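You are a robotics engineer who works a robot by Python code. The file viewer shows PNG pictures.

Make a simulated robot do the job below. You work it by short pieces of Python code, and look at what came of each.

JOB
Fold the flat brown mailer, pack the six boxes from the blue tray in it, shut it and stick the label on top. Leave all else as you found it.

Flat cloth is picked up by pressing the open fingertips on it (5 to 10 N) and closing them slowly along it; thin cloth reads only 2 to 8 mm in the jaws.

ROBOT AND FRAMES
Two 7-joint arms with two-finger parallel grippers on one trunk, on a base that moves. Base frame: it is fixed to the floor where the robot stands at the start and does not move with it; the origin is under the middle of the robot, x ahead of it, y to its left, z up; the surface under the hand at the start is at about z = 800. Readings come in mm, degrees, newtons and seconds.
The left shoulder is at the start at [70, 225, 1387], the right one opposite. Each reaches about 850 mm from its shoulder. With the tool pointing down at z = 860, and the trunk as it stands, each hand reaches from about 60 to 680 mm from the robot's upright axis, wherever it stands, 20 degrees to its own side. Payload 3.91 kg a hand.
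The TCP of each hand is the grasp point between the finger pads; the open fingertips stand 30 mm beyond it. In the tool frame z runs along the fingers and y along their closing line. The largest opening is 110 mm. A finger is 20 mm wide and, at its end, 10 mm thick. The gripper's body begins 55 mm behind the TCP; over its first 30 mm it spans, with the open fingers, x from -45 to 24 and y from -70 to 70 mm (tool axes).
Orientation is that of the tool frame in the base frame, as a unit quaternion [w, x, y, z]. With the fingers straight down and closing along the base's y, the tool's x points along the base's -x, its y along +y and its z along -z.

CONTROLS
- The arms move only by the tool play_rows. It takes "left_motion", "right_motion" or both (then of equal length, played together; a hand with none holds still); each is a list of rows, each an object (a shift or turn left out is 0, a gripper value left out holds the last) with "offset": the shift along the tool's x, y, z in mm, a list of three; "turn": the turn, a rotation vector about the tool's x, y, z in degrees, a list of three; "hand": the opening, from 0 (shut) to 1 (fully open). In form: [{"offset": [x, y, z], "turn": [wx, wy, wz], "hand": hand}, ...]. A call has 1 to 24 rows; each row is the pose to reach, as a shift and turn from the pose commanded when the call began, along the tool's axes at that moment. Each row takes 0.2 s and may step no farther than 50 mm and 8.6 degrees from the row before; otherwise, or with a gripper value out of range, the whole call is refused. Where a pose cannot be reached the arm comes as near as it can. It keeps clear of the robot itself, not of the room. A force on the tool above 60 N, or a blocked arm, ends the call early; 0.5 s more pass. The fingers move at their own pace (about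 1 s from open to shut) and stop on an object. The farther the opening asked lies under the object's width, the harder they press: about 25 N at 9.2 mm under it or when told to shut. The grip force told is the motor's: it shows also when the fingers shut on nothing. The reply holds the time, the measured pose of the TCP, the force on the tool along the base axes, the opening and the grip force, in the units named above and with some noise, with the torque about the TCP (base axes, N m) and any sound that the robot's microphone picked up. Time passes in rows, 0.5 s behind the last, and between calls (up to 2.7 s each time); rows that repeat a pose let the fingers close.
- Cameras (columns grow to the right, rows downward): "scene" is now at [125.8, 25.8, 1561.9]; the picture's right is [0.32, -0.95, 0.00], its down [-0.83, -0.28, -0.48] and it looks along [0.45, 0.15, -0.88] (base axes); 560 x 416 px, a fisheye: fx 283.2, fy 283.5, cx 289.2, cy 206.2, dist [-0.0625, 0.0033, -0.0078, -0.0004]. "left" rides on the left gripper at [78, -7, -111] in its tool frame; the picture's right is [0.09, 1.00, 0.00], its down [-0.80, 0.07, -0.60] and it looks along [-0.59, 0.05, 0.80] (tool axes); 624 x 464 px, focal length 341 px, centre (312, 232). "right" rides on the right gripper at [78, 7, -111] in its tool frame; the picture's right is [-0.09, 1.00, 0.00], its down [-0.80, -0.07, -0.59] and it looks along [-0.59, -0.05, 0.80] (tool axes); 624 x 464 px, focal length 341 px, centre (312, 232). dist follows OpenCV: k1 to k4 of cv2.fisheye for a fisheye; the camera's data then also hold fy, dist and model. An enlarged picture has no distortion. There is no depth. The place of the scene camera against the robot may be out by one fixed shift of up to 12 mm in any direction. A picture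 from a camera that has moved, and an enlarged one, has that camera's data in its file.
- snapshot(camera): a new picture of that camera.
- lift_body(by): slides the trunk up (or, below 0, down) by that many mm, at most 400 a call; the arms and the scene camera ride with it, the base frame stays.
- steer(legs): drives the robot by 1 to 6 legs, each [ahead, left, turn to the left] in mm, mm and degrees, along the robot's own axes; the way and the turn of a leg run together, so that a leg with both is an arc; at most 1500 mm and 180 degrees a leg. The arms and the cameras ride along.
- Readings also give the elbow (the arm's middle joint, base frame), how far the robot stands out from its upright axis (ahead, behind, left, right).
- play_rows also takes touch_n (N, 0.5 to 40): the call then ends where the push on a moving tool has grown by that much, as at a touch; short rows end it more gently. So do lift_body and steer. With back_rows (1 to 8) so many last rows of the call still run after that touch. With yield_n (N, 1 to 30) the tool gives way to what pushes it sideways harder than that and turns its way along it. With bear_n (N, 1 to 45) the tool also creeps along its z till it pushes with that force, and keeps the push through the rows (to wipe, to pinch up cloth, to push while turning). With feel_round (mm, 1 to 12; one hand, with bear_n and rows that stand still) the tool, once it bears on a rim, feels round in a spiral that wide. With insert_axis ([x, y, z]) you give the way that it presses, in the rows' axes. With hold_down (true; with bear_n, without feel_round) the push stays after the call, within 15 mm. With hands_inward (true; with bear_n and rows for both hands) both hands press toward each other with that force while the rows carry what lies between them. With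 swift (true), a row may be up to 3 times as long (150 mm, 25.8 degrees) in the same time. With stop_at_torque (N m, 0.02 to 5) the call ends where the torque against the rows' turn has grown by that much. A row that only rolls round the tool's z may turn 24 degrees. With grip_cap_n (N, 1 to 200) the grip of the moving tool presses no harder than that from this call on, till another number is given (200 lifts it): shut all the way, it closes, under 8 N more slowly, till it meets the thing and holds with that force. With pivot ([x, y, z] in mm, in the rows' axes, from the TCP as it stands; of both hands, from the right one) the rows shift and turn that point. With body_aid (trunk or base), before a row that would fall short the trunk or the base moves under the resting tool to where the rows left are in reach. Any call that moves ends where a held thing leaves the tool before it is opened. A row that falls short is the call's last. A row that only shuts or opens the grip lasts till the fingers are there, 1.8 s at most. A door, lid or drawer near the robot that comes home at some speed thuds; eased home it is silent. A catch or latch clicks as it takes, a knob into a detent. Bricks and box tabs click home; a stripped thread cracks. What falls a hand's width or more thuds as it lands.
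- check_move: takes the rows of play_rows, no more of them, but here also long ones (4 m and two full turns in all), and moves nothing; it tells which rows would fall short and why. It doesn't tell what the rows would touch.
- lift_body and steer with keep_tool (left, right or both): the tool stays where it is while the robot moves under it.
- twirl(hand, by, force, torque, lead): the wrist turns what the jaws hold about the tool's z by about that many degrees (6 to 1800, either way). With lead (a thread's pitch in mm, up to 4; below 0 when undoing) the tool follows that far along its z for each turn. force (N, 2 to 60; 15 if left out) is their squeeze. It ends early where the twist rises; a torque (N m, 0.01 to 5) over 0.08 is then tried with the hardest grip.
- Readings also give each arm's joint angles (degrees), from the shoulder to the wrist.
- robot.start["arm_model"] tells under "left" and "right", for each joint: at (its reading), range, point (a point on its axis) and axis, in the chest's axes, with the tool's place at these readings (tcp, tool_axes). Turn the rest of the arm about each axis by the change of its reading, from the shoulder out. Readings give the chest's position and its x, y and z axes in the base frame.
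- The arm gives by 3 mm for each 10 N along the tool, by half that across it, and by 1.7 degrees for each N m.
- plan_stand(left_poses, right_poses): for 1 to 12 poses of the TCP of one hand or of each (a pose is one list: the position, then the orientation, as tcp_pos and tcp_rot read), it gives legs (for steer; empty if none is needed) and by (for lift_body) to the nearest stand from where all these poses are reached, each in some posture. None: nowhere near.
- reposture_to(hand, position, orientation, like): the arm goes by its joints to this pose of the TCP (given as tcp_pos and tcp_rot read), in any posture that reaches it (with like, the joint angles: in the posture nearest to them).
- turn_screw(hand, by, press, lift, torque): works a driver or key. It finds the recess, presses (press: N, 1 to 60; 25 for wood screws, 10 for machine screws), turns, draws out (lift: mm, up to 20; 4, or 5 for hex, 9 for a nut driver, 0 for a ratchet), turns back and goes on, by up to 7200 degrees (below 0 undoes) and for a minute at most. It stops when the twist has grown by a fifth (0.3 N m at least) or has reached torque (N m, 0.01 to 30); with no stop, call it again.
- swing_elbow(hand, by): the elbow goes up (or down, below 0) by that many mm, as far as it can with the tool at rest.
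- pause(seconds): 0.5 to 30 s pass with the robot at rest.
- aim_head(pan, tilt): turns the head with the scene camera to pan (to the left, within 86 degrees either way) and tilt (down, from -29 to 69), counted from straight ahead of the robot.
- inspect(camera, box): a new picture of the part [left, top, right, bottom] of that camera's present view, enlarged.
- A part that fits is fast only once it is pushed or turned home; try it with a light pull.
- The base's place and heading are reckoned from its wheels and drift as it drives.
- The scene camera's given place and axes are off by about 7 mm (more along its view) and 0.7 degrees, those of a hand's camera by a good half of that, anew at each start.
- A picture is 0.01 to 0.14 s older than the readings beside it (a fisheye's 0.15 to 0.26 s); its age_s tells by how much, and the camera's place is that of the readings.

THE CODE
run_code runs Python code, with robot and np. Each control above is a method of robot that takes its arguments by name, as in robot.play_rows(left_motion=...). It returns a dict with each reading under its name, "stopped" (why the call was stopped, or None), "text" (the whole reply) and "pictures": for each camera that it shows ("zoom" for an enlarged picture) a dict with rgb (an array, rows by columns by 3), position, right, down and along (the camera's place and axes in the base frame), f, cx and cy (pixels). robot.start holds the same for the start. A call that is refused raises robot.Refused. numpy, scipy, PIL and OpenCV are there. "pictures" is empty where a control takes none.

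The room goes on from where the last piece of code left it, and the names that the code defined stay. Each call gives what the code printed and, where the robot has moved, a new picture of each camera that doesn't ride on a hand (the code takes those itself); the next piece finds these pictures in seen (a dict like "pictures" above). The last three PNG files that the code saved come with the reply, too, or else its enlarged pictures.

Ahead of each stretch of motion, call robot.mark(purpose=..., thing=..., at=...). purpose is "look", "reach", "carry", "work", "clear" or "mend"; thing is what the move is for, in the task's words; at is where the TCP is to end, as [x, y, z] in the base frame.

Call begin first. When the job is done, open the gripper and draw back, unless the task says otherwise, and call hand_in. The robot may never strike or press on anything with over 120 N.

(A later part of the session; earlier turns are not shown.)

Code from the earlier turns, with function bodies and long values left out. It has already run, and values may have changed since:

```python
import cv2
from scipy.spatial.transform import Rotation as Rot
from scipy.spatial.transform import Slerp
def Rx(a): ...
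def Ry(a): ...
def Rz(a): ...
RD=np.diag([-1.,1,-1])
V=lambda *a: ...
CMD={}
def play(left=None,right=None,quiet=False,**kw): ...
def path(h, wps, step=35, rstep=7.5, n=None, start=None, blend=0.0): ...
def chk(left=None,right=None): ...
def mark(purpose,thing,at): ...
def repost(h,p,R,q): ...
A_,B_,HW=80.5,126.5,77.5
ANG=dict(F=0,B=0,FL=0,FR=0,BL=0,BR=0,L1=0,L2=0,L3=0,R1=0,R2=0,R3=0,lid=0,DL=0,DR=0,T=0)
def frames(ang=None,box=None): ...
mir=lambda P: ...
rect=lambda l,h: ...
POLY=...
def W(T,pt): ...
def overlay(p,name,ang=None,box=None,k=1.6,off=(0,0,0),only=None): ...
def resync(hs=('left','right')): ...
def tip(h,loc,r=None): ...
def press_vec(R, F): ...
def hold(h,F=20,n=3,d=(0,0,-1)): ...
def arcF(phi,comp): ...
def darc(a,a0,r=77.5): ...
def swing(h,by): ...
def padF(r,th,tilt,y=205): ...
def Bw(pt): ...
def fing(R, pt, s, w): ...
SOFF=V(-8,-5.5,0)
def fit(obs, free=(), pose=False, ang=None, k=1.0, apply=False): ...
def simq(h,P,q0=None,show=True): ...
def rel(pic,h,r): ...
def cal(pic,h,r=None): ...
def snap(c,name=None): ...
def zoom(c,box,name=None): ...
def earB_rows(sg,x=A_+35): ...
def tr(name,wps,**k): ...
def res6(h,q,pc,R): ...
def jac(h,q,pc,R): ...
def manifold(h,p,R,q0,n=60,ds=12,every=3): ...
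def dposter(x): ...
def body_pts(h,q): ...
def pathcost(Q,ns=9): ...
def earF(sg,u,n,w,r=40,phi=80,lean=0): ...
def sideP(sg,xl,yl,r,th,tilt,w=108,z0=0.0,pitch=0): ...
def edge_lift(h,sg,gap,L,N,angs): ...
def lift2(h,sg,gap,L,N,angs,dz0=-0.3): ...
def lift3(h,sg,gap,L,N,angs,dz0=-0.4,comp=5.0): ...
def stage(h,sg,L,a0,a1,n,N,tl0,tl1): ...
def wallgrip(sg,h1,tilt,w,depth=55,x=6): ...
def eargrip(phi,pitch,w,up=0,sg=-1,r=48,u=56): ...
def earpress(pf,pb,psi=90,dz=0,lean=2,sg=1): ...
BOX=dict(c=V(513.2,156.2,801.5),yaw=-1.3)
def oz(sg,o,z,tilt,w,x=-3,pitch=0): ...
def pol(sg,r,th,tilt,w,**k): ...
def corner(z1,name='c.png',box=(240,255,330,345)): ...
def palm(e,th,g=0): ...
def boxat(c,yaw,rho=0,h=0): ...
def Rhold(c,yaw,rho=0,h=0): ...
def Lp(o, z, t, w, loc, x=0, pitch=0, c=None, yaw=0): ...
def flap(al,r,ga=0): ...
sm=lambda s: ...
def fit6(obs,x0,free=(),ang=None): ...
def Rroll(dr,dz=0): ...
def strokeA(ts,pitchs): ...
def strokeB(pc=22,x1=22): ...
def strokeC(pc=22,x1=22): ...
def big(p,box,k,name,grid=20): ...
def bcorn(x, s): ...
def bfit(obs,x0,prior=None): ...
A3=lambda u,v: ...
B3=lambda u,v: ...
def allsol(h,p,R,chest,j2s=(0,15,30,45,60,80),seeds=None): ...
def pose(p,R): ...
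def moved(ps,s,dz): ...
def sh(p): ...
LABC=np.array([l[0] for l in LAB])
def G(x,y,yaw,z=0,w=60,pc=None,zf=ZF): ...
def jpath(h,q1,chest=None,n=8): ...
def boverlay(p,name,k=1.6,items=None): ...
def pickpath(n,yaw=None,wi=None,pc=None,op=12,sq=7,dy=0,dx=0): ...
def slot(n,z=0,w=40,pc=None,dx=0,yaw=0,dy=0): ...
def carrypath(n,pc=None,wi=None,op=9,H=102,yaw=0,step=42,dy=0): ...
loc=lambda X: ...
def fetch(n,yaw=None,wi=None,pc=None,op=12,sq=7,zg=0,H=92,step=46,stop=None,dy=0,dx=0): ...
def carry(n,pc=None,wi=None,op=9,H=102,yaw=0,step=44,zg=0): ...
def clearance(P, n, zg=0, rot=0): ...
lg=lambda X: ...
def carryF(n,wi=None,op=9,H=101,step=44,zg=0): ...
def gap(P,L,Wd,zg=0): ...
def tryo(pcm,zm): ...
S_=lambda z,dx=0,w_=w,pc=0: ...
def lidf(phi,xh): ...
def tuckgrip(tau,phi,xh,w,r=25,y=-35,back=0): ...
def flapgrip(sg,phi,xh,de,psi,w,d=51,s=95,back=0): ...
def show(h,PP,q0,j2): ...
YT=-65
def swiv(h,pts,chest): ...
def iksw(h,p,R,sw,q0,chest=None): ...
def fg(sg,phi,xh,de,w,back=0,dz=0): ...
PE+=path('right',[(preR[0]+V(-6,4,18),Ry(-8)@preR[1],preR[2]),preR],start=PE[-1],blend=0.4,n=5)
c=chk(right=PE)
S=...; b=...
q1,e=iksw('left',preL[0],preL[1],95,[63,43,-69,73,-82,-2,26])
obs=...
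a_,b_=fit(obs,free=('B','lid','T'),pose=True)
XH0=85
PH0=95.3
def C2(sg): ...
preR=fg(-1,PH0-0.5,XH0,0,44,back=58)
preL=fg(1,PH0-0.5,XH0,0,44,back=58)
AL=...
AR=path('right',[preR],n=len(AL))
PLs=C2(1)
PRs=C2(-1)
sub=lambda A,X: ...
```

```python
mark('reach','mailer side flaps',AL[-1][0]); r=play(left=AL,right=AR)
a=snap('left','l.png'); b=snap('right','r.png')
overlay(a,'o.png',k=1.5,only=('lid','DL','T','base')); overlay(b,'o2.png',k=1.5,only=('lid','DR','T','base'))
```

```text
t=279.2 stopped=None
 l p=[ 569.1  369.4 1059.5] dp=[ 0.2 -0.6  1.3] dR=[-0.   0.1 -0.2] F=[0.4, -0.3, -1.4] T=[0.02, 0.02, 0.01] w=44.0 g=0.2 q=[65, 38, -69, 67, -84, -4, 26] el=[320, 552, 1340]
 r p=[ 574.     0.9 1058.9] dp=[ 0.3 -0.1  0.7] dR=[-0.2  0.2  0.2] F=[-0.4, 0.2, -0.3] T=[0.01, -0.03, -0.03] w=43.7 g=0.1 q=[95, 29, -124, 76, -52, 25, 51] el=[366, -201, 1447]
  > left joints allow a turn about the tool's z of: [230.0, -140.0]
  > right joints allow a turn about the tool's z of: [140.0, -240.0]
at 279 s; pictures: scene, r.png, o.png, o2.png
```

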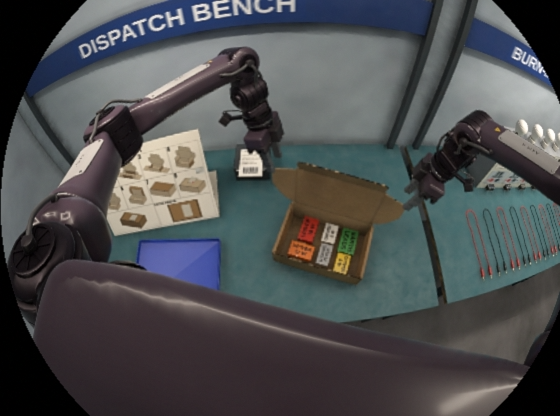

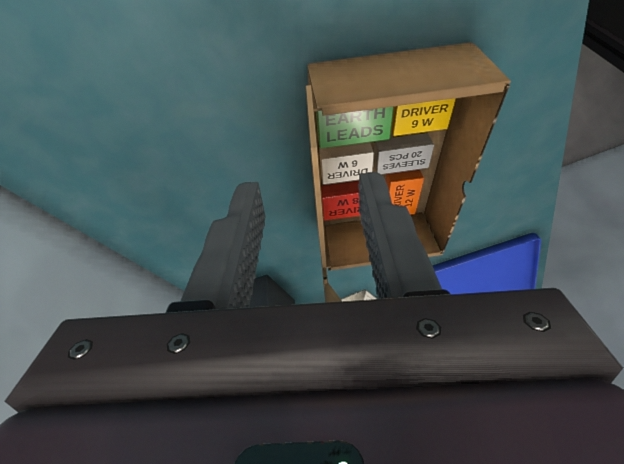

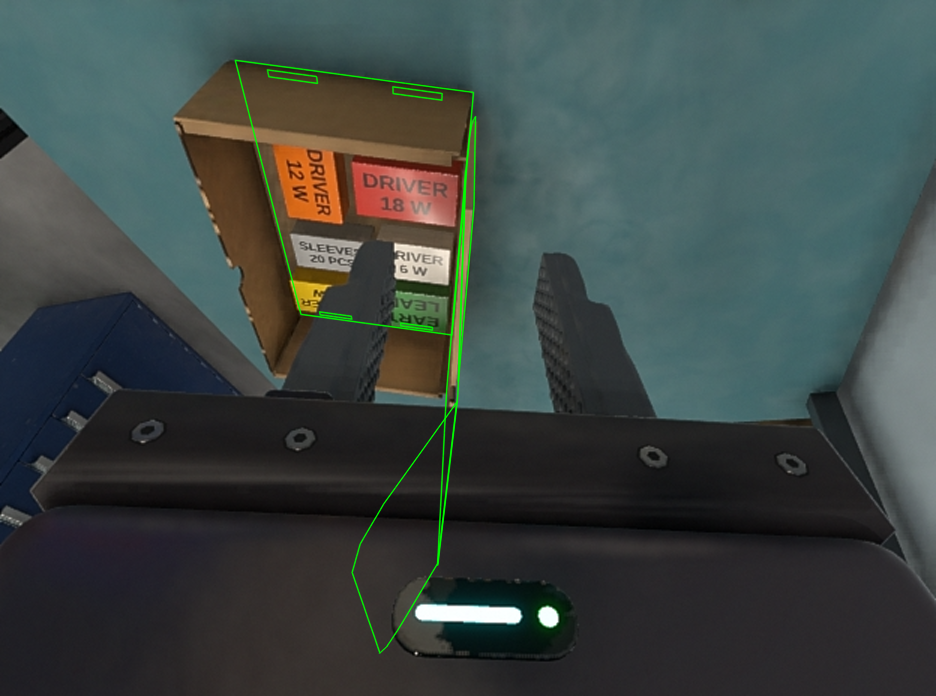

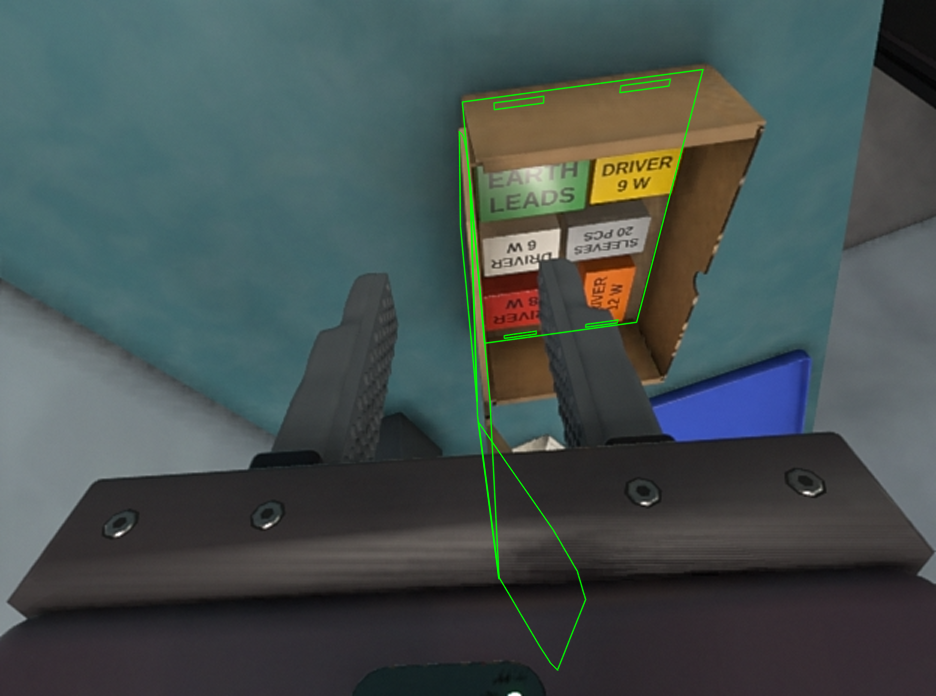

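```python
PL=PLs[0]+PLs[1]; PR=PRs[0]+PRs[1]
c=chk(left=PL,right=PR)
if 'every row' in c['text']:
    mark('work','mailer side flaps',PL[-1][0]); r=play(left=PL,right=PR)
    a=snap('left','l.png'); b=snap('right','r.png'); S=zoom('scene',[240,110,440,310],'z.png')
```

```text
every row is in reach
t=284.3 stopped=None
 l p=[ 504.6  291.3 1003.2] dp=[0.4 0.  0.9] dR=[-0.1 -0.2 -0.3] F=[0.7, 0.3, 1.9] T=[-0.03, -0.04, -0.11] w=2.4 g=25.3 q=[51, 34, -71, 93, -78, -44, 148] el=[299, 532, 1278]
 r p=[ 506.6   76.5 1003.5] dp=[-0.4 -1.5  1.2] dR=[ 0.1  0.  -0.1] F=[-0.1, -1.1, 1.4] T=[0.02, -0.03, 0.06] w=2.4 g=25.1 q=[75, 24, -103, 91, -67, -28, 165] el=[366, -173, 1357]
  > left joints allow a turn about the tool's z of: [350.0, -30.0]
  > right joints allow a turn about the tool's z of: [10.0, -360.0]
at 284 s; pictures: scene, l.png, r.png, z.png
```

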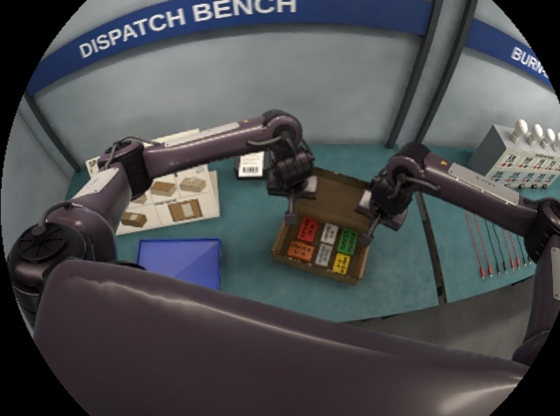

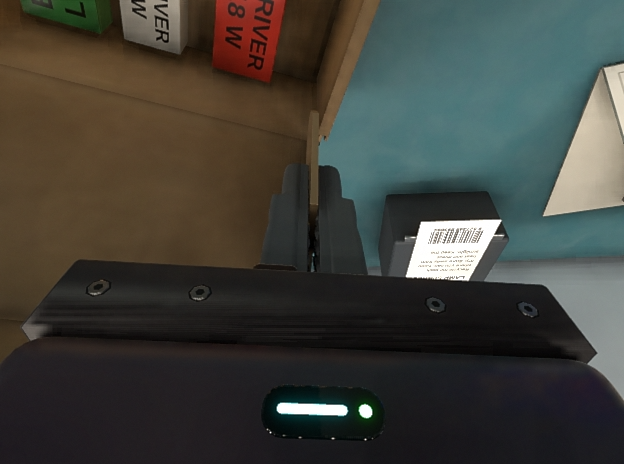

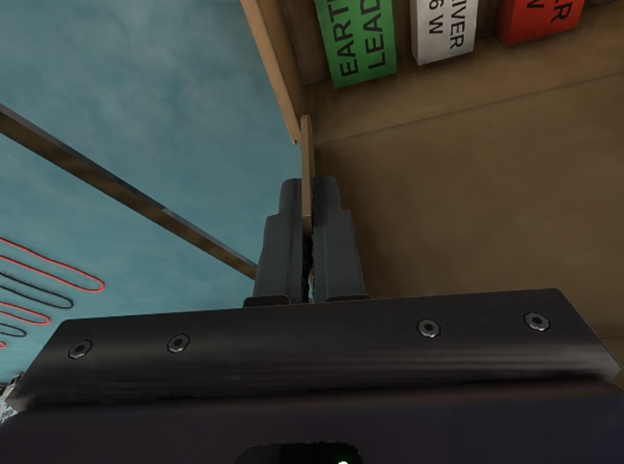

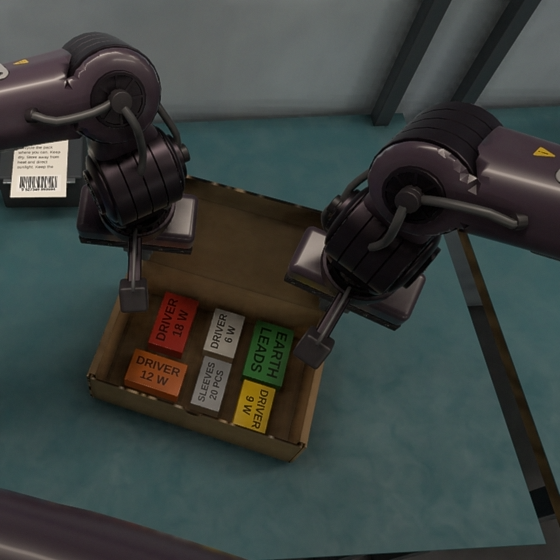

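```python
LB4=zoom('left',[370,180,530,300],'lb4.png')
PL=PLs[2]; PR=PRs[2]
c=chk(left=PL,right=PR)
if 'every row' in c['text']:
    mark('work','mailer lid',PL[-1][0]); r=play(left=PL,right=PR)
    a=snap('left','l.png'); b=snap('right','r.png'); S=zoom('scene',[240,110,440,310],'z.png')
```

```text
every row is in reach
t=286.4 stopped=None
 l p=[432.4 295.3 938.9] dp=[ 0.4 -0.1 -0.9] dR=[-0.3 -0.2 -0.2] F=[0.0, 1.2, 1.5] T=[-0.1, 0.02, -0.17] w=2.4 g=25.1 q=[59, 29, -145, 100, 61, -68, 86] el=[317, 516, 1285]
 r p=[434.4  71.8 941.8] dp=[-0.4 -0.2  2. ] dR=[-0.1 -0.6 -0.3] F=[-0.2, 0.5, 4.1] T=[-0.16, -0.45, -0.04] w=2.4 g=25.5 q=[73, 14, -146, 102, -2, -80, 151] el=[372, -130, 1333]
  > left joints allow a turn about the tool's z of: [260.0, -170.0]
  > right joints allow a turn about the tool's z of: [170.0, -360.0]
at 286 s; pictures: scene, l.png, r.png, z.png
```

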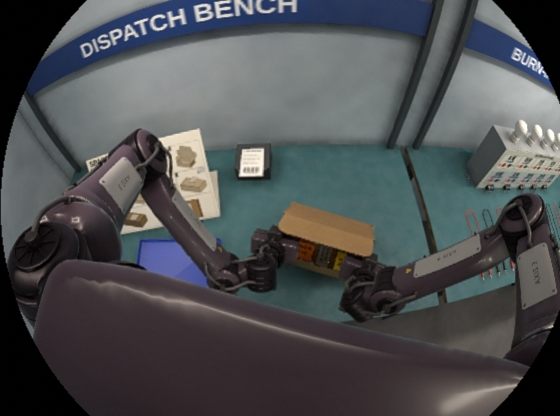

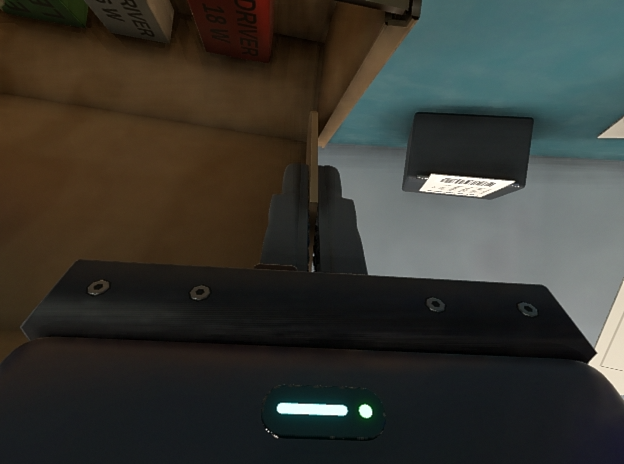

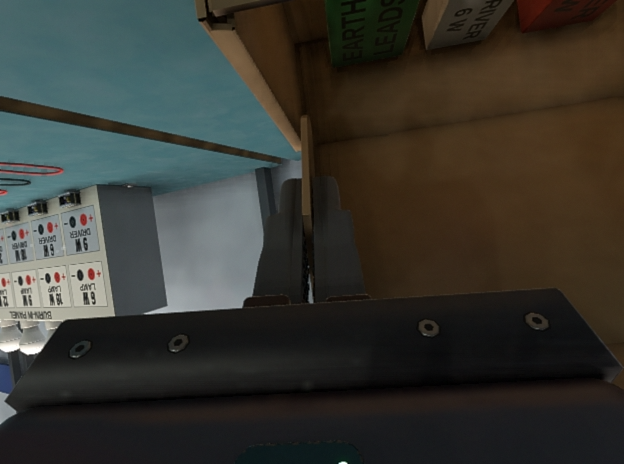

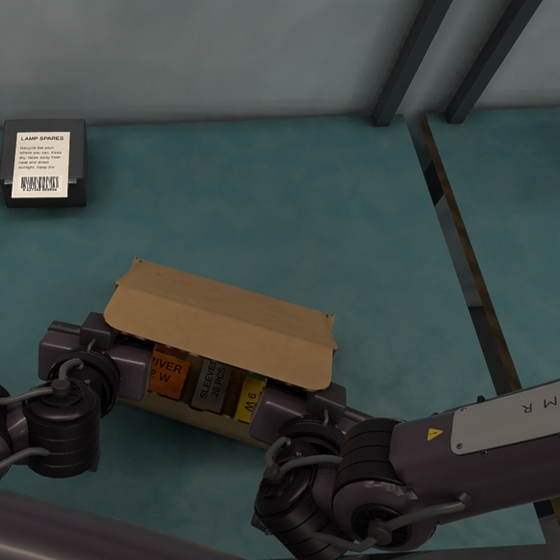

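```python
from matplotlib.path import Path as _MP
```

```text
Traceback (most recent call last):
  File "code178", line 2, in <module>
    from matplotlib.path import Path as _MP
ModuleNotFoundError: No module named 'matplotlib'
at 286 s; pictures: none, as the robot has not moved
```

```python
from scipy.spatial import cKDTree
def boxpts(x,y,z,st=8):
    g=[np.linspace(a,b,max(2,int(abs(b-a)/st)+1)) for a,b in(x,y,z)]
    G_=np.stack(np.meshgrid(*g,indexing='ij'),-1).reshape(-1,3)
    m=np.zeros(len(G_),bool)
    for i,(a,b) in enumerate((x,y,z)): m|=np.isclose(G_[:,i],a)|np.isclose(G_[:,i],b)
    return G_[m]
th_=np.linspace(0,2*np.pi,24,endpoint=False)
BODY=np.vstack([boxpts((-15,15),(-70,70),(-75,-55)),boxpts((-24,24),(-70,70),(-120,-75)),boxpts((-45,-24),(-28,28),(-120,-68)),boxpts((60,96),(-25,25),(-138,-100)),boxpts((24,60),(-10,10),(-135,-115))]+[np.c_[r_*np.cos(th_),r_*np.sin(th_),np.full(24,z_)] for r_,z_ in((40,-130),(45,-150),(60,-170),(60,-200),(60,-230))])
def fingpts(w): return np.vstack([boxpts((-10,10),(s*w/2,s*(w/2+t)),z,5) for s in(1,-1) for t,z in((10,(5,30)),(18,(-55,5)))])
def panelcloud(ang=None,only=None):
    f=frames(ang); out=[]
    for n,P in POLY.items():
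        if only and n not in only: continue
        P=np.array(P,np.float32)[:,:2]; lo,hi=P.min(0),P.max(0)
        g=np.stack(np.meshgrid(np.arange(lo[0],hi[0]+.1,3.),np.arange(lo[1],hi[1]+.1,3.)),-1).reshape(-1,2)
        g=np.array([q for q in g if cv2.pointPolygonTest(P,(float(q[0]),float(q[1])),False)>=0])
        e=np.vstack([a+(b-a)*np.linspace(0,1,30)[:,None] for a,b in zip(P,np.roll(P,-1,0))]); g=np.vstack([g,e])
        out.append((f[n][:3,:3]@np.c_[g,np.zeros(len(g))].T).T+f[n][:3,3])
    return cKDTree(np.vstack(out))
def clear(P,tree): return [(int(tree.query(p+BODY@R.T)[0].min()-1.5),int(tree.query(p+fingpts(g*110)@R.T)[0].min()-1.5)) for p,R,g in P]
def lidang(phi,tau,B=89): return {'B':B,'lid':180-phi-B,'T':tau,'DL':90,'DR':90}
ANG.update(lidang(51,29)); tr=panelcloud(); tr2=panelcloud(lidang(60,29))
def outp(h,sg):
    p,R,g=CMD[h]; H,Rl=lidf(51,81); d=Rl@V(-np.sin(np.radians(34)),0,np.cos(np.radians(34)))
    P=[(p+V(0,0,2),R,0.2)]+[(p+V(0,0,2)+d*k+V(0,sg*y,0),R,0.2) for k,y in((8,0),(28,0),(50,2),(62,22))]
    return P
EL=outp('left',1); ER=outp('right',-1)
def clampP(fr,w,th,y=-15):
    # front finger's pad tip at local (x,z)=fr; closing axis in the x-z plane, camera to the right
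    R=Rz(BOX['yaw'])@Ry(-th)@Rz(90)@RD; s=1 if (R[:,1]@V(1,0,0))<0 else -1
    return fing(R,Bw((fr[0],y,fr[1])),s,w)
top=clampP((-66,262),60,4)
ER+=path('right',[(ER[-1][0]+V(-4,-55,25),Ry(12)@ER[-1][1]@Rz(-12),0.25),(V(385,-5,1060),Ry(-18)@Rz(50)@RD,0.4),(top[0]+V(-8,-55,8),Ry(-7)@Rz(80)@RD,top[2]),top],start=ER[-1],blend=0.7,step=38)
print(len(ER)); print(clear(ER,tr)); print(clear(ER,tr2)); chk(right=ER); simq('right',ER[::2]+ER[-1:])
```

```text
20
[(0, 3), (0, 3), (7, 4), (28, 12), (44, 19), (46, 32), (49, 50), (56, 58), (60, 55), (66, 52), (73, 50), (82, 51), (91, 53), (98, 50), (99, 33), (101, 21), (109, 24), (118, 33), (121, 37), (118, 34)]
[(28, 4), (31, 5), (39, 6), (56, 19), (68, 24), (70, 33), (75, 50), (78, 59), (78, 62), (79, 66), (81, 72), (85, 71), (89, 70), (93, 67), (92, 48), (87, 29), (90, 18), (98, 18), (100, 18), (95, 13)]
right hand would fall short: row 6, 7, 8, 9, 10 (row 6: joint 3, 7 at its end (1 is at the shoulder); short by 10.0 mm and 2.0 degrees; another posture of the arm reaches the last pose; with body_aid the robot looks for a place from which the rows are in reach)
1 [435.  72. 942.] [  74.   12. -145.  101.  -15.  -78.  162.] 0.0 [ 375. -120. 1340.]
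2 [408.  72. 950.] [  73.   13. -145.  106.  -15.  -83.  162.] 0.0 [ 372. -124. 1336.]
3 [376.  49. 960.] [  73.   15. -145.  111.  -23.  -88.  170.] 1.2 [ 369. -136. 1334.]
4 [372.   4. 981.] [  82.   23. -145.  121.  -37.  -76.  170.] 2.5 [ 371. -175. 1382.]
5 [ 375.   -6. 1003.] [  85.   43. -145.  127.   -8.  -65.  116.] 0.0 [ 319. -266. 1402.]
6 [ 379.   -5. 1026.] [  91.   44. -137.  130.  -36.  -54.  124.] 0.0 [ 318. -269. 1425.]
7 [ 383.   -5. 1048.] [  98.   42. -134.  130.  -49.  -40.  124.] 0.0 [ 328. -257. 1455.]
8 [ 393.   20. 1069.] [ 102.   35. -129.  127.  -57.  -26.  119.] 0.0 [ 347. -227. 1477.]
9 [ 412.   74. 1089.] [ 104.   24. -123.  120.  -60.  -13.  111.] 0.0 [ 370. -176. 1492.]
10 [ 428.  133. 1100.] [ 104.   13. -119.  108.  -61.   -1.  100.] 0.0 [ 384. -119. 1499.]
11 [ 433.  169. 1096.] [ 103.    6. -119.  101.  -61.    4.   93.] 0.0 [ 389.  -83. 1494.]
at 286 s; pictures: scene
```

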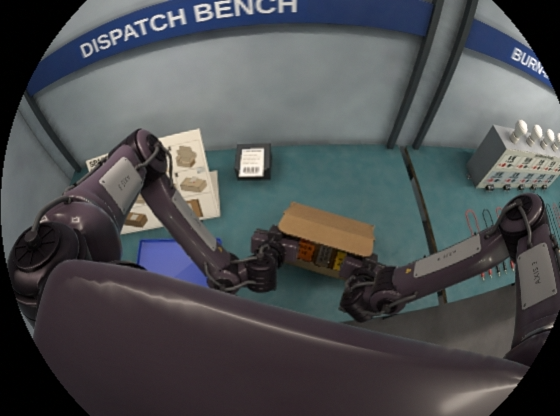

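```python
ER=outp('right',-1)[:4]; p4,R4,_=ER[-1]
top=clampP((-62,268),57,4)
ER+=path('right',[(p4+V(-9,-22,5),Ry(4)@R4@Rz(-10),0.22),(p4+V(-10,-70,36),Ry(18)@R4@Rz(-28),0.28),(V(392,0,1062),Ry(-18)@Rz(52)@RD,0.4),(top[0]+V(-10,-55,10),Ry(-7)@Rz(80)@RD,top[2]),top],start=ER[-1],blend=0.6,step=38,rstep=8)
print(len(ER)); print(clear(ER,tr)); print(clear(ER,tr2)); chk(right=ER); simq('right',ER[::2]+ER[-1:])
# label frame
Ln=(LABC[0]+LABC[1])/2; Lf=(LABC[2]+LABC[3])/2; LY=np.degrees(np.arctan2(*(Lf-Ln)[1::-1])); print(Ln,Lf,LY,np.linalg.norm(Lf-Ln))
def labP(back=0,th=76,w=30,depth=18,dz=0):
    R=Rz(LY)@Ry(-th)@Rz(90)@RD; pt=Ln+Rz(LY)@V(depth,0,dz)
    return (pt-R@V(0,0,30+back),R,w/110)
for sw in(0,20,40,60):
    v=labP(50); print(sw,*[np.round(u) for u in iksw('left',v[0],v[1],sw,[0,20,-20,60,10,10,-90])])
```

```text
18
[(0, 3), (0, 3), (7, 4), (28, 12), (34, 15), (40, 22), (47, 35), (55, 50), (60, 52), (67, 48), (77, 47), (89, 47), (97, 39), (102, 22), (112, 27), (125, 40), (128, 44), (123, 40)]
[(28, 4), (31, 5), (39, 6), (56, 19), (60, 21), (61, 27), (62, 36), (66, 50), (68, 58), (71, 64), (78, 67), (86, 64), (91, 53), (89, 29), (94, 17), (105, 22), (107, 23), (101, 16)]
every row is in reach
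1 [435.  72. 942.] [  74.   12. -145.  101.  -15.  -78.  162.] 0.0 [ 375. -120. 1340.]
2 [408.  72. 950.] [  73.   13. -145.  106.  -15.  -83.  162.] 0.0 [ 372. -124. 1336.]
3 [381.  53. 960.] [  75.   16. -145.  112.  -22.  -84.  162.] 0.0 [ 372. -139. 1344.]
4 [377.  21. 979.] [  82.   24. -145.  120.  -27.  -73.  149.] 0.6 [ 369. -180. 1384.]
5 [ 379.   -0. 1004.] [  92.   31. -145.  126.  -33.  -59.  138.] 0.0 [ 358. -213. 1429.]
6 [ 386.   -0. 1036.] [ 102.   32. -143.  129.  -42.  -43.  131.] 0.0 [ 354. -216. 1475.]
7 [ 395.   12. 1067.] [ 109.   29. -139.  128.  -48.  -25.  123.] 0.0 [ 352. -204. 1511.]
8 [ 413.   70. 1092.] [ 112.   20. -131.  121.  -52.  -10.  115.] 0.0 [ 366. -156. 1531.]
9 [ 429.  133. 1108.] [ 112.    9. -127.  110.  -53.    4.  104.] 0.0 [ 376.  -99. 1538.]
10 [ 436.  169. 1101.] [ 110.    2. -126.  103.  -52.    9.   98.] 0.0 [ 380.  -64. 1531.]
[604.6 467.9 872.7] [710.3 506.6 873.4] 20.106947557172827 112.6296332346613
0 [  43.   26. -131.   55.   58.  -61. -170.] 34.0
20 [  43.   26. -131.   55.   58.  -62. -170.] 28.0
40 [  43.   26. -132.   56.   58.  -62. -170.] 22.0
60 [  43.   27. -132.   56.   58.  -62. -170.] 16.0
at 286 s; pictures: scene
```

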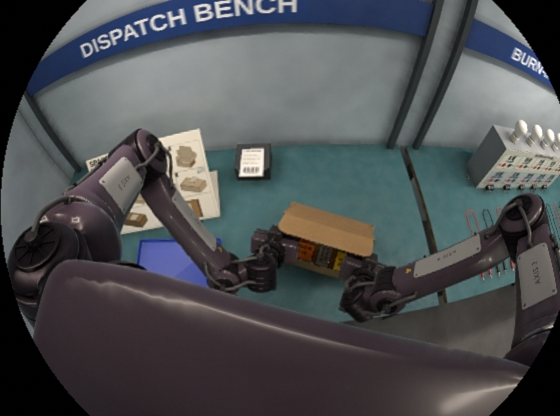

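```python
for sw in(0,20,40,60,90,120):
    v=labP(50); print(sw,*[np.round(u) for u in iksw('left',v[0],v[1],sw,[0,20,-20,60,10,10,100])])
EL=outp('left',1)[:4]; p4,R4,_=EL[-1]
Lwait=labP(150,th=68,dz=25)
print(Lwait[0])
EL2=EL+path('left',[(p4+V(-9,22,2),R4@Rz(-6),0.22),(p4+V(4,70,4),Rz(6)@R4@Rz(-30),0.25),Lwait],start=EL[-1],blend=0.6,n=len(ER)-4)
print(clear(EL2,tr)); chk(left=EL2,right=ER); simq('left',EL2[::2]+EL2[-1:])
```

```text
0 [ -6.   0.  -6.  65.  26.  14. 103.] 0.0
20 [ -2.  11. -26.  62.  42.   5. 121.] 0.0
40 [  5.  20. -48.  58.  54.  -7. 137.] 0.0
60 [ 14.  26. -71.  55.  61. -21. 150.] 0.0
90 [  30.   29. -106.   54.   64.  -44.  170.] 0.0
120 [  31.   29. -108.   55.   64.  -45.  170.] 9.0
[464.8 416.7 965.1]
[(0, 3), (0, 3), (7, 4), (28, 12), (36, 14), (27, 17), (20, 23), (20, 33), (21, 44), (20, 47), (24, 52), (29, 58), (37, 63), (40, 69), (27, 75), (14, 82), (1, 87), (0, 85)]
every row is in reach
1 [432. 295. 942.] [  59.   30. -143.  100.   59.  -68.   86.] 0.0 [ 315.  519. 1287.]
2 [405. 295. 950.] [  55.   28. -145.  102.   76.  -69.   72.] 0.0 [ 308.  513. 1272.]
3 [377. 319. 958.] [  39.   40. -129.  107.   82.  -55.   60.] 0.0 [ 238.  562. 1244.]
4 [382. 344. 959.] [  38.   44. -126.  107.   80.  -54.   73.] 0.0 [ 227.  577. 1252.]
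5 [390. 367. 960.] [  38.   47. -124.  108.   78.  -54.   88.] 0.0 [ 219.  590. 1260.]
6 [406. 378. 962.] [  36.   47. -121.  104.   79.  -52.  101.] 0.0 [ 215.  589. 1256.]
7 [423. 389. 963.] [  35.   46. -118.  101.   81.  -51.  113.] 0.0 [ 212.  585. 1251.]
8 [440. 400. 964.] [  33.   45. -115.   97.   82.  -51.  125.] 0.0 [ 211.  579. 1244.]
9 [456. 411. 965.] [  30.   44. -108.   93.   82.  -50.  136.] 0.0 [ 204.  574. 1235.]
10 [465. 417. 965.] [  29.   43. -106.   91.   82.  -50.  141.] 0.0 [ 202.  571. 1230.]
at 286 s; pictures: scene
```

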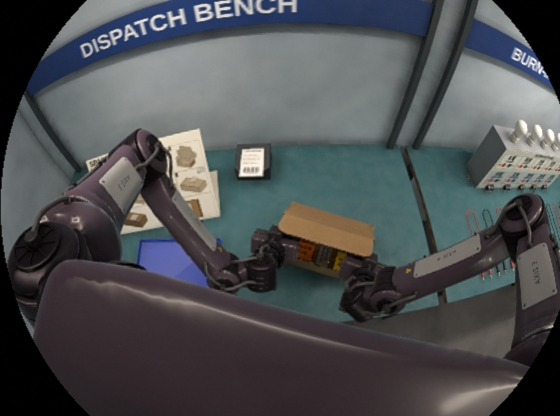

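```python
Lwait=(V(425,462,955),Rz(12)@Ry(-62)@Rz(55)@RD,30/110)
EL2=EL+path('left',[(p4+V(-9,22,2),R4@Rz(-3),0.22),(p4+V(0,80,4),Rz(5)@R4@Rz(-16),0.25),Lwait],start=EL[-1],blend=0.6,n=len(ER)-4)
print(clear(EL2,tr)); c=chk(left=EL2,right=ER); simq('left',EL2[-1:])
if 'every row' in c['text'] and min(x[0] for x in clear(EL2,tr)[3:])>12:
    mark('reach','mailer front flap',ER[-1][0]); r=play(left=EL2,right=ER)
    a=snap('left','l.png'); b=snap('right','r.png'); S=zoom('scene',[240,130,420,310],'z.png')
```

```text
[(0, 3), (0, 3), (7, 4), (28, 12), (37, 13), (36, 17), (29, 26), (28, 38), (30, 51), (37, 59), (43, 66), (48, 75), (54, 84), (62, 93), (69, 103), (78, 113), (87, 123), (94, 133)]
every row is in reach
1 [425. 462. 955.] [  53.   50. -143.   99.   77.  -53.  129.] 0.0 [ 247.  602. 1302.]
t=291.1 stopped=None
 l p=[426.4 461.4 955.2] dp=[ 1.4 -0.6  0.2] dR=[ 0.  -0.1  0. ] F=[0.7, -0.3, -0.2] T=[0.02, -0.02, 0.0] w=29.3 g=0.1 q=[19, 59, -97, 102, 66, -37, 114] el=[146, 628, 1275]
 r p=[ 434.6  168.1 1102.5] dp=[-1.2 -0.7  1.1] dR=[0.3 0.3 0.5] F=[-0.6, -0.8, 0.4] T=[0.06, -0.04, -0.01] w=60.3 g=0.1 q=[98, 10, -112, 102, -68, 0, 90] el=[393, -99, 1470]
  > left joints allow a turn about the tool's z of: [300.0, -60.0]
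  > right joints allow a turn about the tool's z of: [80.0, -250.0]
at 291 s; pictures: scene, l.png, r.png, z.png
```

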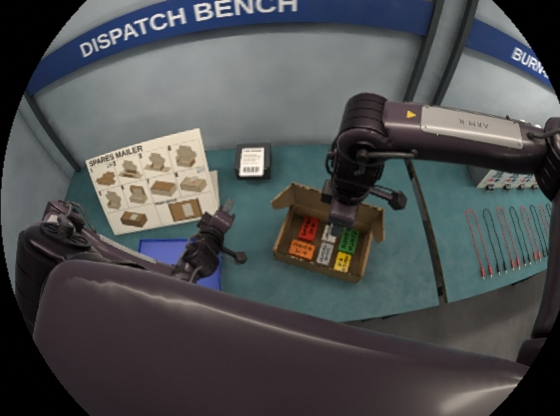

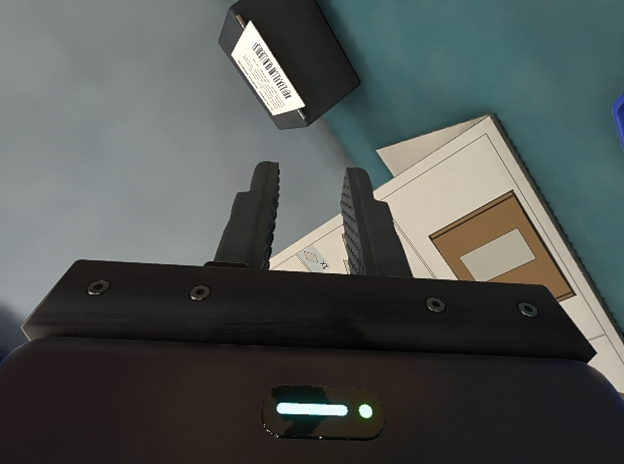

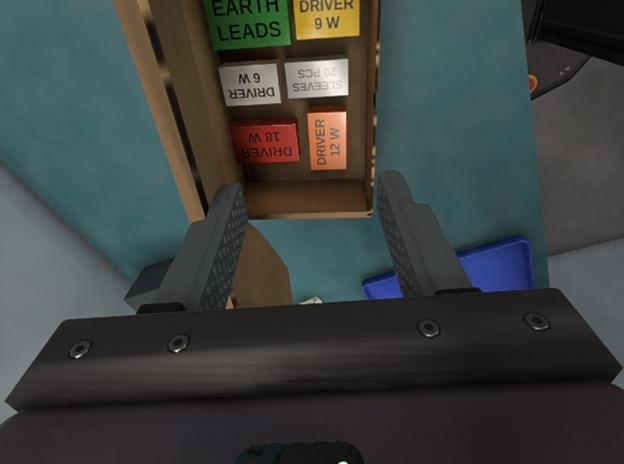

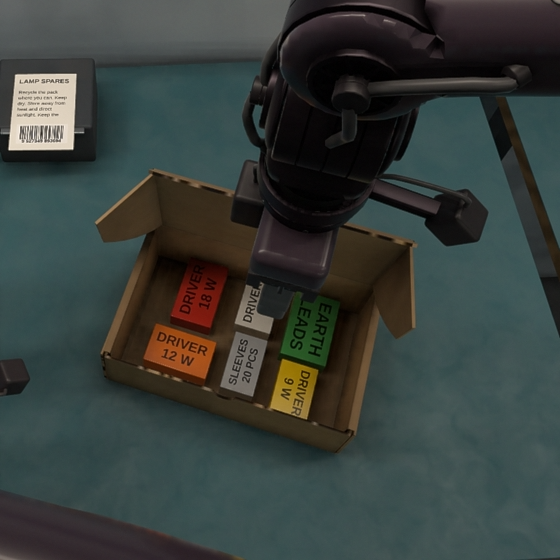

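```python
ANG.update(lidang(78,29,86)); ANG.update({'DL':52,'DR':52})
obs=[(S,'base',(-A_-1.5,-B_-1.5,-1.5),(336,453)),(S,'base',(-A_-1.5,B_+1.5,-1.5),(105,378)),(S,'DL',(67.5,-127.5,0),(96,222)),(S,'DL',(68,-69,0),(104,241)),(S,'DR',(67.5,127.5,0),(415,327)),(S,'DR',(68,69,0),(395,337)),(S,'lid',(157.5,116.7,0),(149,172)),(S,'lid',(157.5,-116.7,0),(417,243)),
(b,'F',(HW,-124.7,0),(372,215)),(b,'DL',(68,-69,0),(289,266))]
a_,b_=fit(obs,free=('B','lid','DL','DR'),pose=True)
overlay(S,'o.png',ang=a_,box=b_,off=SOFF,k=1.8); overlay(b,'o2.png',ang=a_,box=b_,k=1.5)
```

```text
{'B': np.float64(89.8), 'lid': np.float64(12.5), 'DL': np.float64(54.2), 'DR': np.float64(70.7)} [473.6 184.5 801.5] yaw 0.72 res mm [-0.1  0.8 -0.3  1.9  0.2  2.6 -0.7  1.6 -1.6 -0.4  1.6  0.9  3.4 -0.8
 -4.1 -0.7 -2.7 -2.2 -2.3  2.4]
at 291 s; pictures: o.png, o2.png
```

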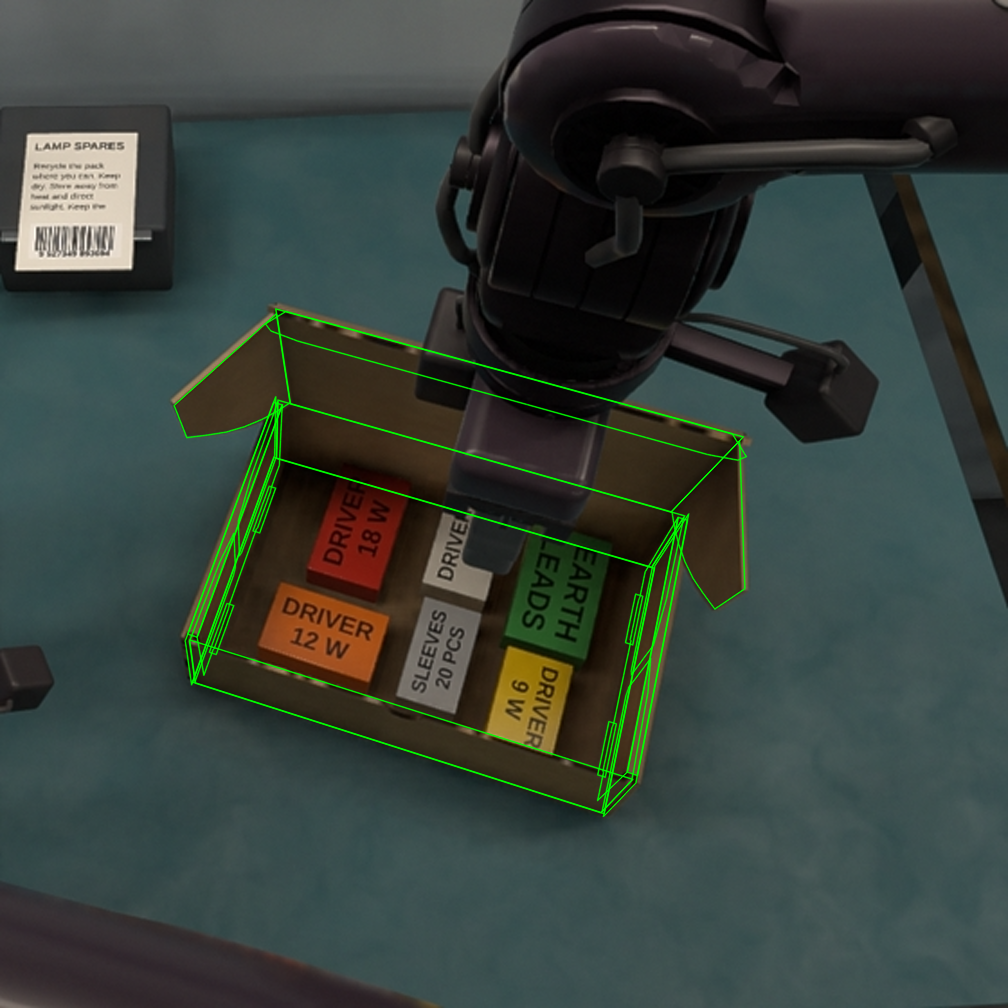

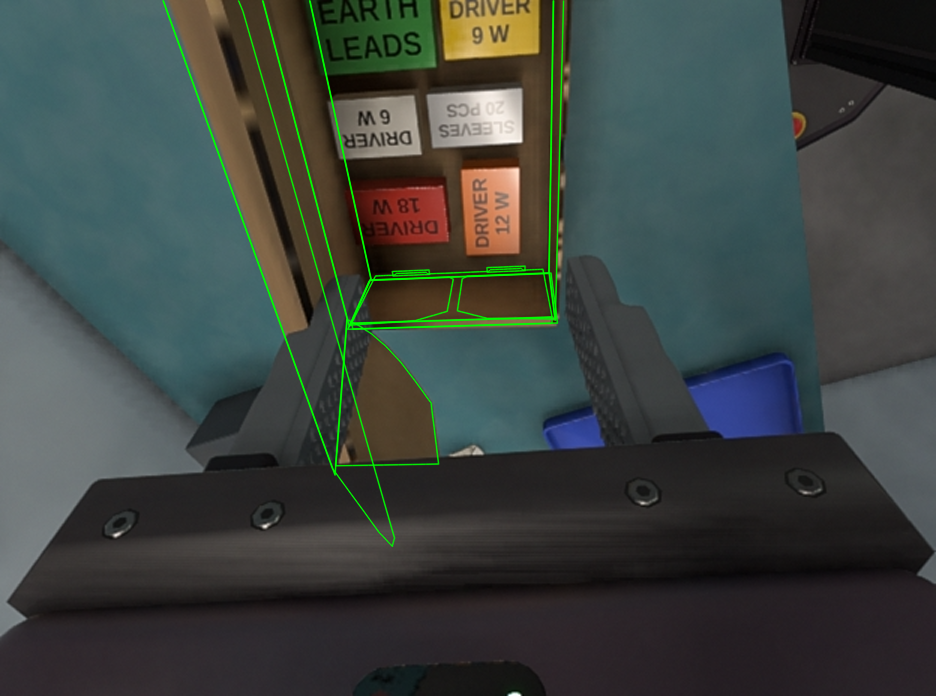

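```python
BOX.update(b_); ANG.update(a_); ANG['T']=24; tr=panelcloud()
PS=42; DD=44
def fgl(phi,de,w,back=0,dz=0,xh=80.8):
    p,R,g=flapgrip(1,phi,xh,de,PS,w,d=DD,s=96,back=back); return (p+V(0,0,dz),R,g)
preL=fgl(77.7,54,36,back=52)
AL=path('left',[(preL[0]+V(-22,26,6),Slerp([0,1],Rot.from_matrix([CMD['left'][1],preL[1]]))(0.8).as_matrix(),preL[2]),preL],blend=0.5,rstep=8)
pr,Rr,gr=CMD['right']; AR=path('right',[(pr+V(-10,0,38),Rr,gr)],n=len(AL))
PIN=[fgl(77.7,54,w,back=b) for w,b in[(34,32),(30,12),(20,1),(8,0),(0,0)]]
TW=[fgl(ph,de,0,dz=-1) for ph,de in[(79,61),(80,69),(81,77),(81,85),(80,92),(78,97),(74,99),(70,99),(66,98)]]
SW=[fgl(ph,de,0,dz=-1.5) for ph,de in[(62,97),(57,96),(52,94),(48,93)]]
print(len(AL),clear(AL,tr)); chk(left=AL,right=AR); chk(left=AL[1::2]+[AL[-1],PIN[-1]]+TW+SW); simq('left',AL[1::2]+[AL[-1],PIN[-1]]+TW[::2]+SW)
for tau in(24,50,75,90,105):
    an=lidang(48,tau,90); an['DL']=93; print(tau,clear(SW[-1:],panelcloud(an,only=('T',))),end='')
print(clear(SW[-1:],panelcloud(an,only=('F','L1','L2','lid'))), 'lowest',(SW[-1][0]+BODY@SW[-1][1].T)[:,2].min())
```

```text
12 [(90, 90), (91, 81), (94, 73), (99, 63), (105, 55), (110, 48), (115, 41), (120, 38), (123, 38), (120, 35), (108, 25), (96, 20)]
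every row is in reach
every row is in reach
1 [424. 446. 969.] [  21.   62. -100.  104.   64.  -32.  102.] 0.0 [ 150.  634. 1287.]
2 [422. 430. 983.] [  24.   65. -102.  108.   60.  -27.   90.] 0.0 [ 151.  643. 1304.]
3 [421. 414. 996.] [  27.   69. -104.  112.   53.  -23.   79.] 0.0 [ 149.  653. 1324.]
4 [ 420.  398. 1010.] [  31.   73. -104.  116.   44.  -20.   68.] 0.0 [ 147.  661. 1345.]
5 [ 422.  381. 1020.] [  36.   76. -104.  119.   33.  -19.   59.] 0.0 [ 146.  666. 1362.]
6 [ 441.  359. 1015.] [  42.   74. -102.  118.   19.  -20.   52.] 0.0 [ 160.  663. 1360.]
7 [ 441.  359. 1015.] [  42.   74. -102.  118.   19.  -20.   52.] 0.0 [ 161.  663. 1360.]
8 [477. 339. 984.] [  42.   65. -101.  108.   17.  -20.   54.] 0.0 [ 192.  642. 1327.]
9 [475. 332. 983.] [  40.   63. -100.  109.   20.  -27.   57.] 0.0 [ 195.  637. 1318.]
10 [473. 316. 985.] [ 37.  56. -98. 111.  29. -43.  62.] 0.0 [ 204.  617. 1289.]
11 [469. 299. 983.] [  34.   46. -100.  107.   48.  -56.   57.] 0.0 [ 219.  580. 1251.]
12 [460. 291. 974.] [  30.   36. -104.   99.   71.  -55.   47.] 0.0 [ 220.  542. 1217.]
13 [447. 292. 960.] [  27.   32. -107.   92.   81.  -46.   45.] 0.0 [ 210.  524. 1200.]
14 [441. 293. 952.] [  22.   31. -104.   87.   82.  -39.   45.] 0.0 [ 194.  518. 1189.]
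15 [435. 294. 942.] [ 16.  29. -99.  81.  82. -29.  45.] 0.0 [ 168.  507. 1175.]
16 [430. 296. 931.] [ 11.  26. -94.  74.  82. -19.  47.] 0.0 [ 149.  495. 1165.]
17 [426. 297. 923.] [  8.  23. -90.  67.  82. -12.  49.] 0.0 [ 134.  479. 1157.]
24 [(51, 63)]50 [(20, 53)]75 [(18, 24)]90 [(17, 10)]105 [(32, 1)][(37, 27)] lowest 836.8242241148957
at 291 s; pictures: scene
```

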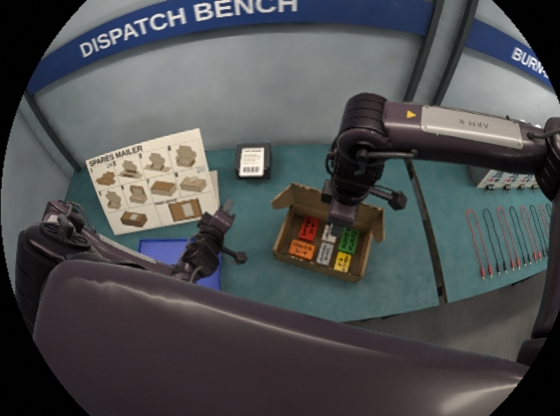

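```python
AR=path('right',[(pr+V(-14,-20,38),Rr,gr)],n=len(AL))
mark('mend','mailer left side flap',AL[-1][0]); r=play(left=AL,right=AR)
a=snap('left','l.png'); overlay(a,'o.png',k=1.5,only=('lid','DL','T','base','L2'))
```

```text
t=294.5 stopped=None
 l p=[ 441.1  360.6 1016.5] dp=[0.5 1.6 1.2] dR=[ 0.1 -0.2  0.3] F=[-0.3, -0.6, -0.1] T=[0.02, 0.0, -0.02] w=36.2 g=0.2 q=[42, 74, -102, 118, 19, -20, 51] el=[156, 662, 1359]
 r p=[ 421.8  148.  1140.8] dp=[ 0.  -0.8  1.4] dR=[0.2 0.2 0.4] F=[0.4, 0.2, 0.1] T=[0.01, 0.04, 0.01] w=57.6 g=0.1 q=[105, 14, -112, 110, -68, 4, 94] el=[382, -121, 1512]
  > left joints allow a turn about the tool's z of: [230.0, -120.0]
  > right joints allow a turn about the tool's z of: [80.0, -280.0]
at 295 s; pictures: scene, l.png, o.png
```

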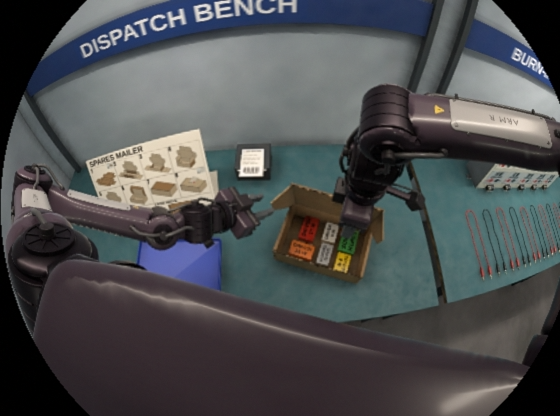

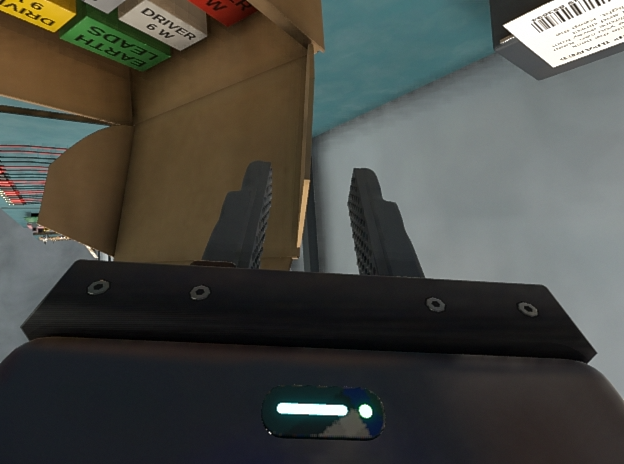

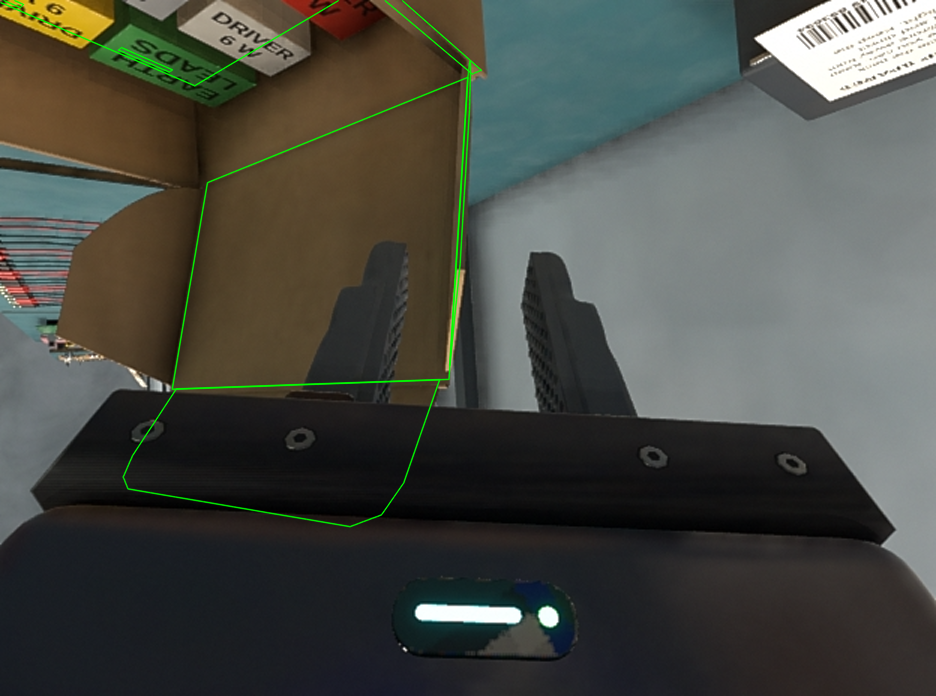

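```python
z0=zoom('left',[70,90,170,165],'z0.png')
TW=[fgl(ph,de,0,dz=-1) for ph,de in[(78,61),(78.5,69),(78.5,77),(78.5,85),(78,92),(76.5,97),(73.5,99),(70,99),(66,98)]]
c=chk(left=PIN+TW)
if 'every row' in c['text']:
    mark('mend','mailer lid',TW[-1][0]); r=play(left=PIN+TW)
    a=snap('left','l.png'); S=zoom('scene',[260,160,410,310],'z.png')
```

```text
every row is in reach
t=298.5 stopped=None
 l p=[449.4 294.8 964.3] dp=[2.4 2.8 4. ] dR=[-0.2 -0.1  0.5] F=[4.3, 2.5, 6.0] T=[0.07, 0.01, 0.04] w=2.1 g=25.6 q=[24, 33, -103, 93, 80, -44, 43] el=[196, 528, 1193]
 r p=[ 420.7  146.5 1141.1] dp=[-1.1 -2.3  1.7] dR=[0.2 0.2 0.5] F=[-0.3, -0.8, 0.4] T=[0.01, 0.0, -0.04] w=57.6 g=0.0 q=[105, 14, -112, 110, -68, 4, 94] el=[384, -122, 1507]
  > left joints allow a turn about the tool's z of: [220.0, -170.0]
at 298 s; pictures: scene, z0.png, l.png, z.png
```

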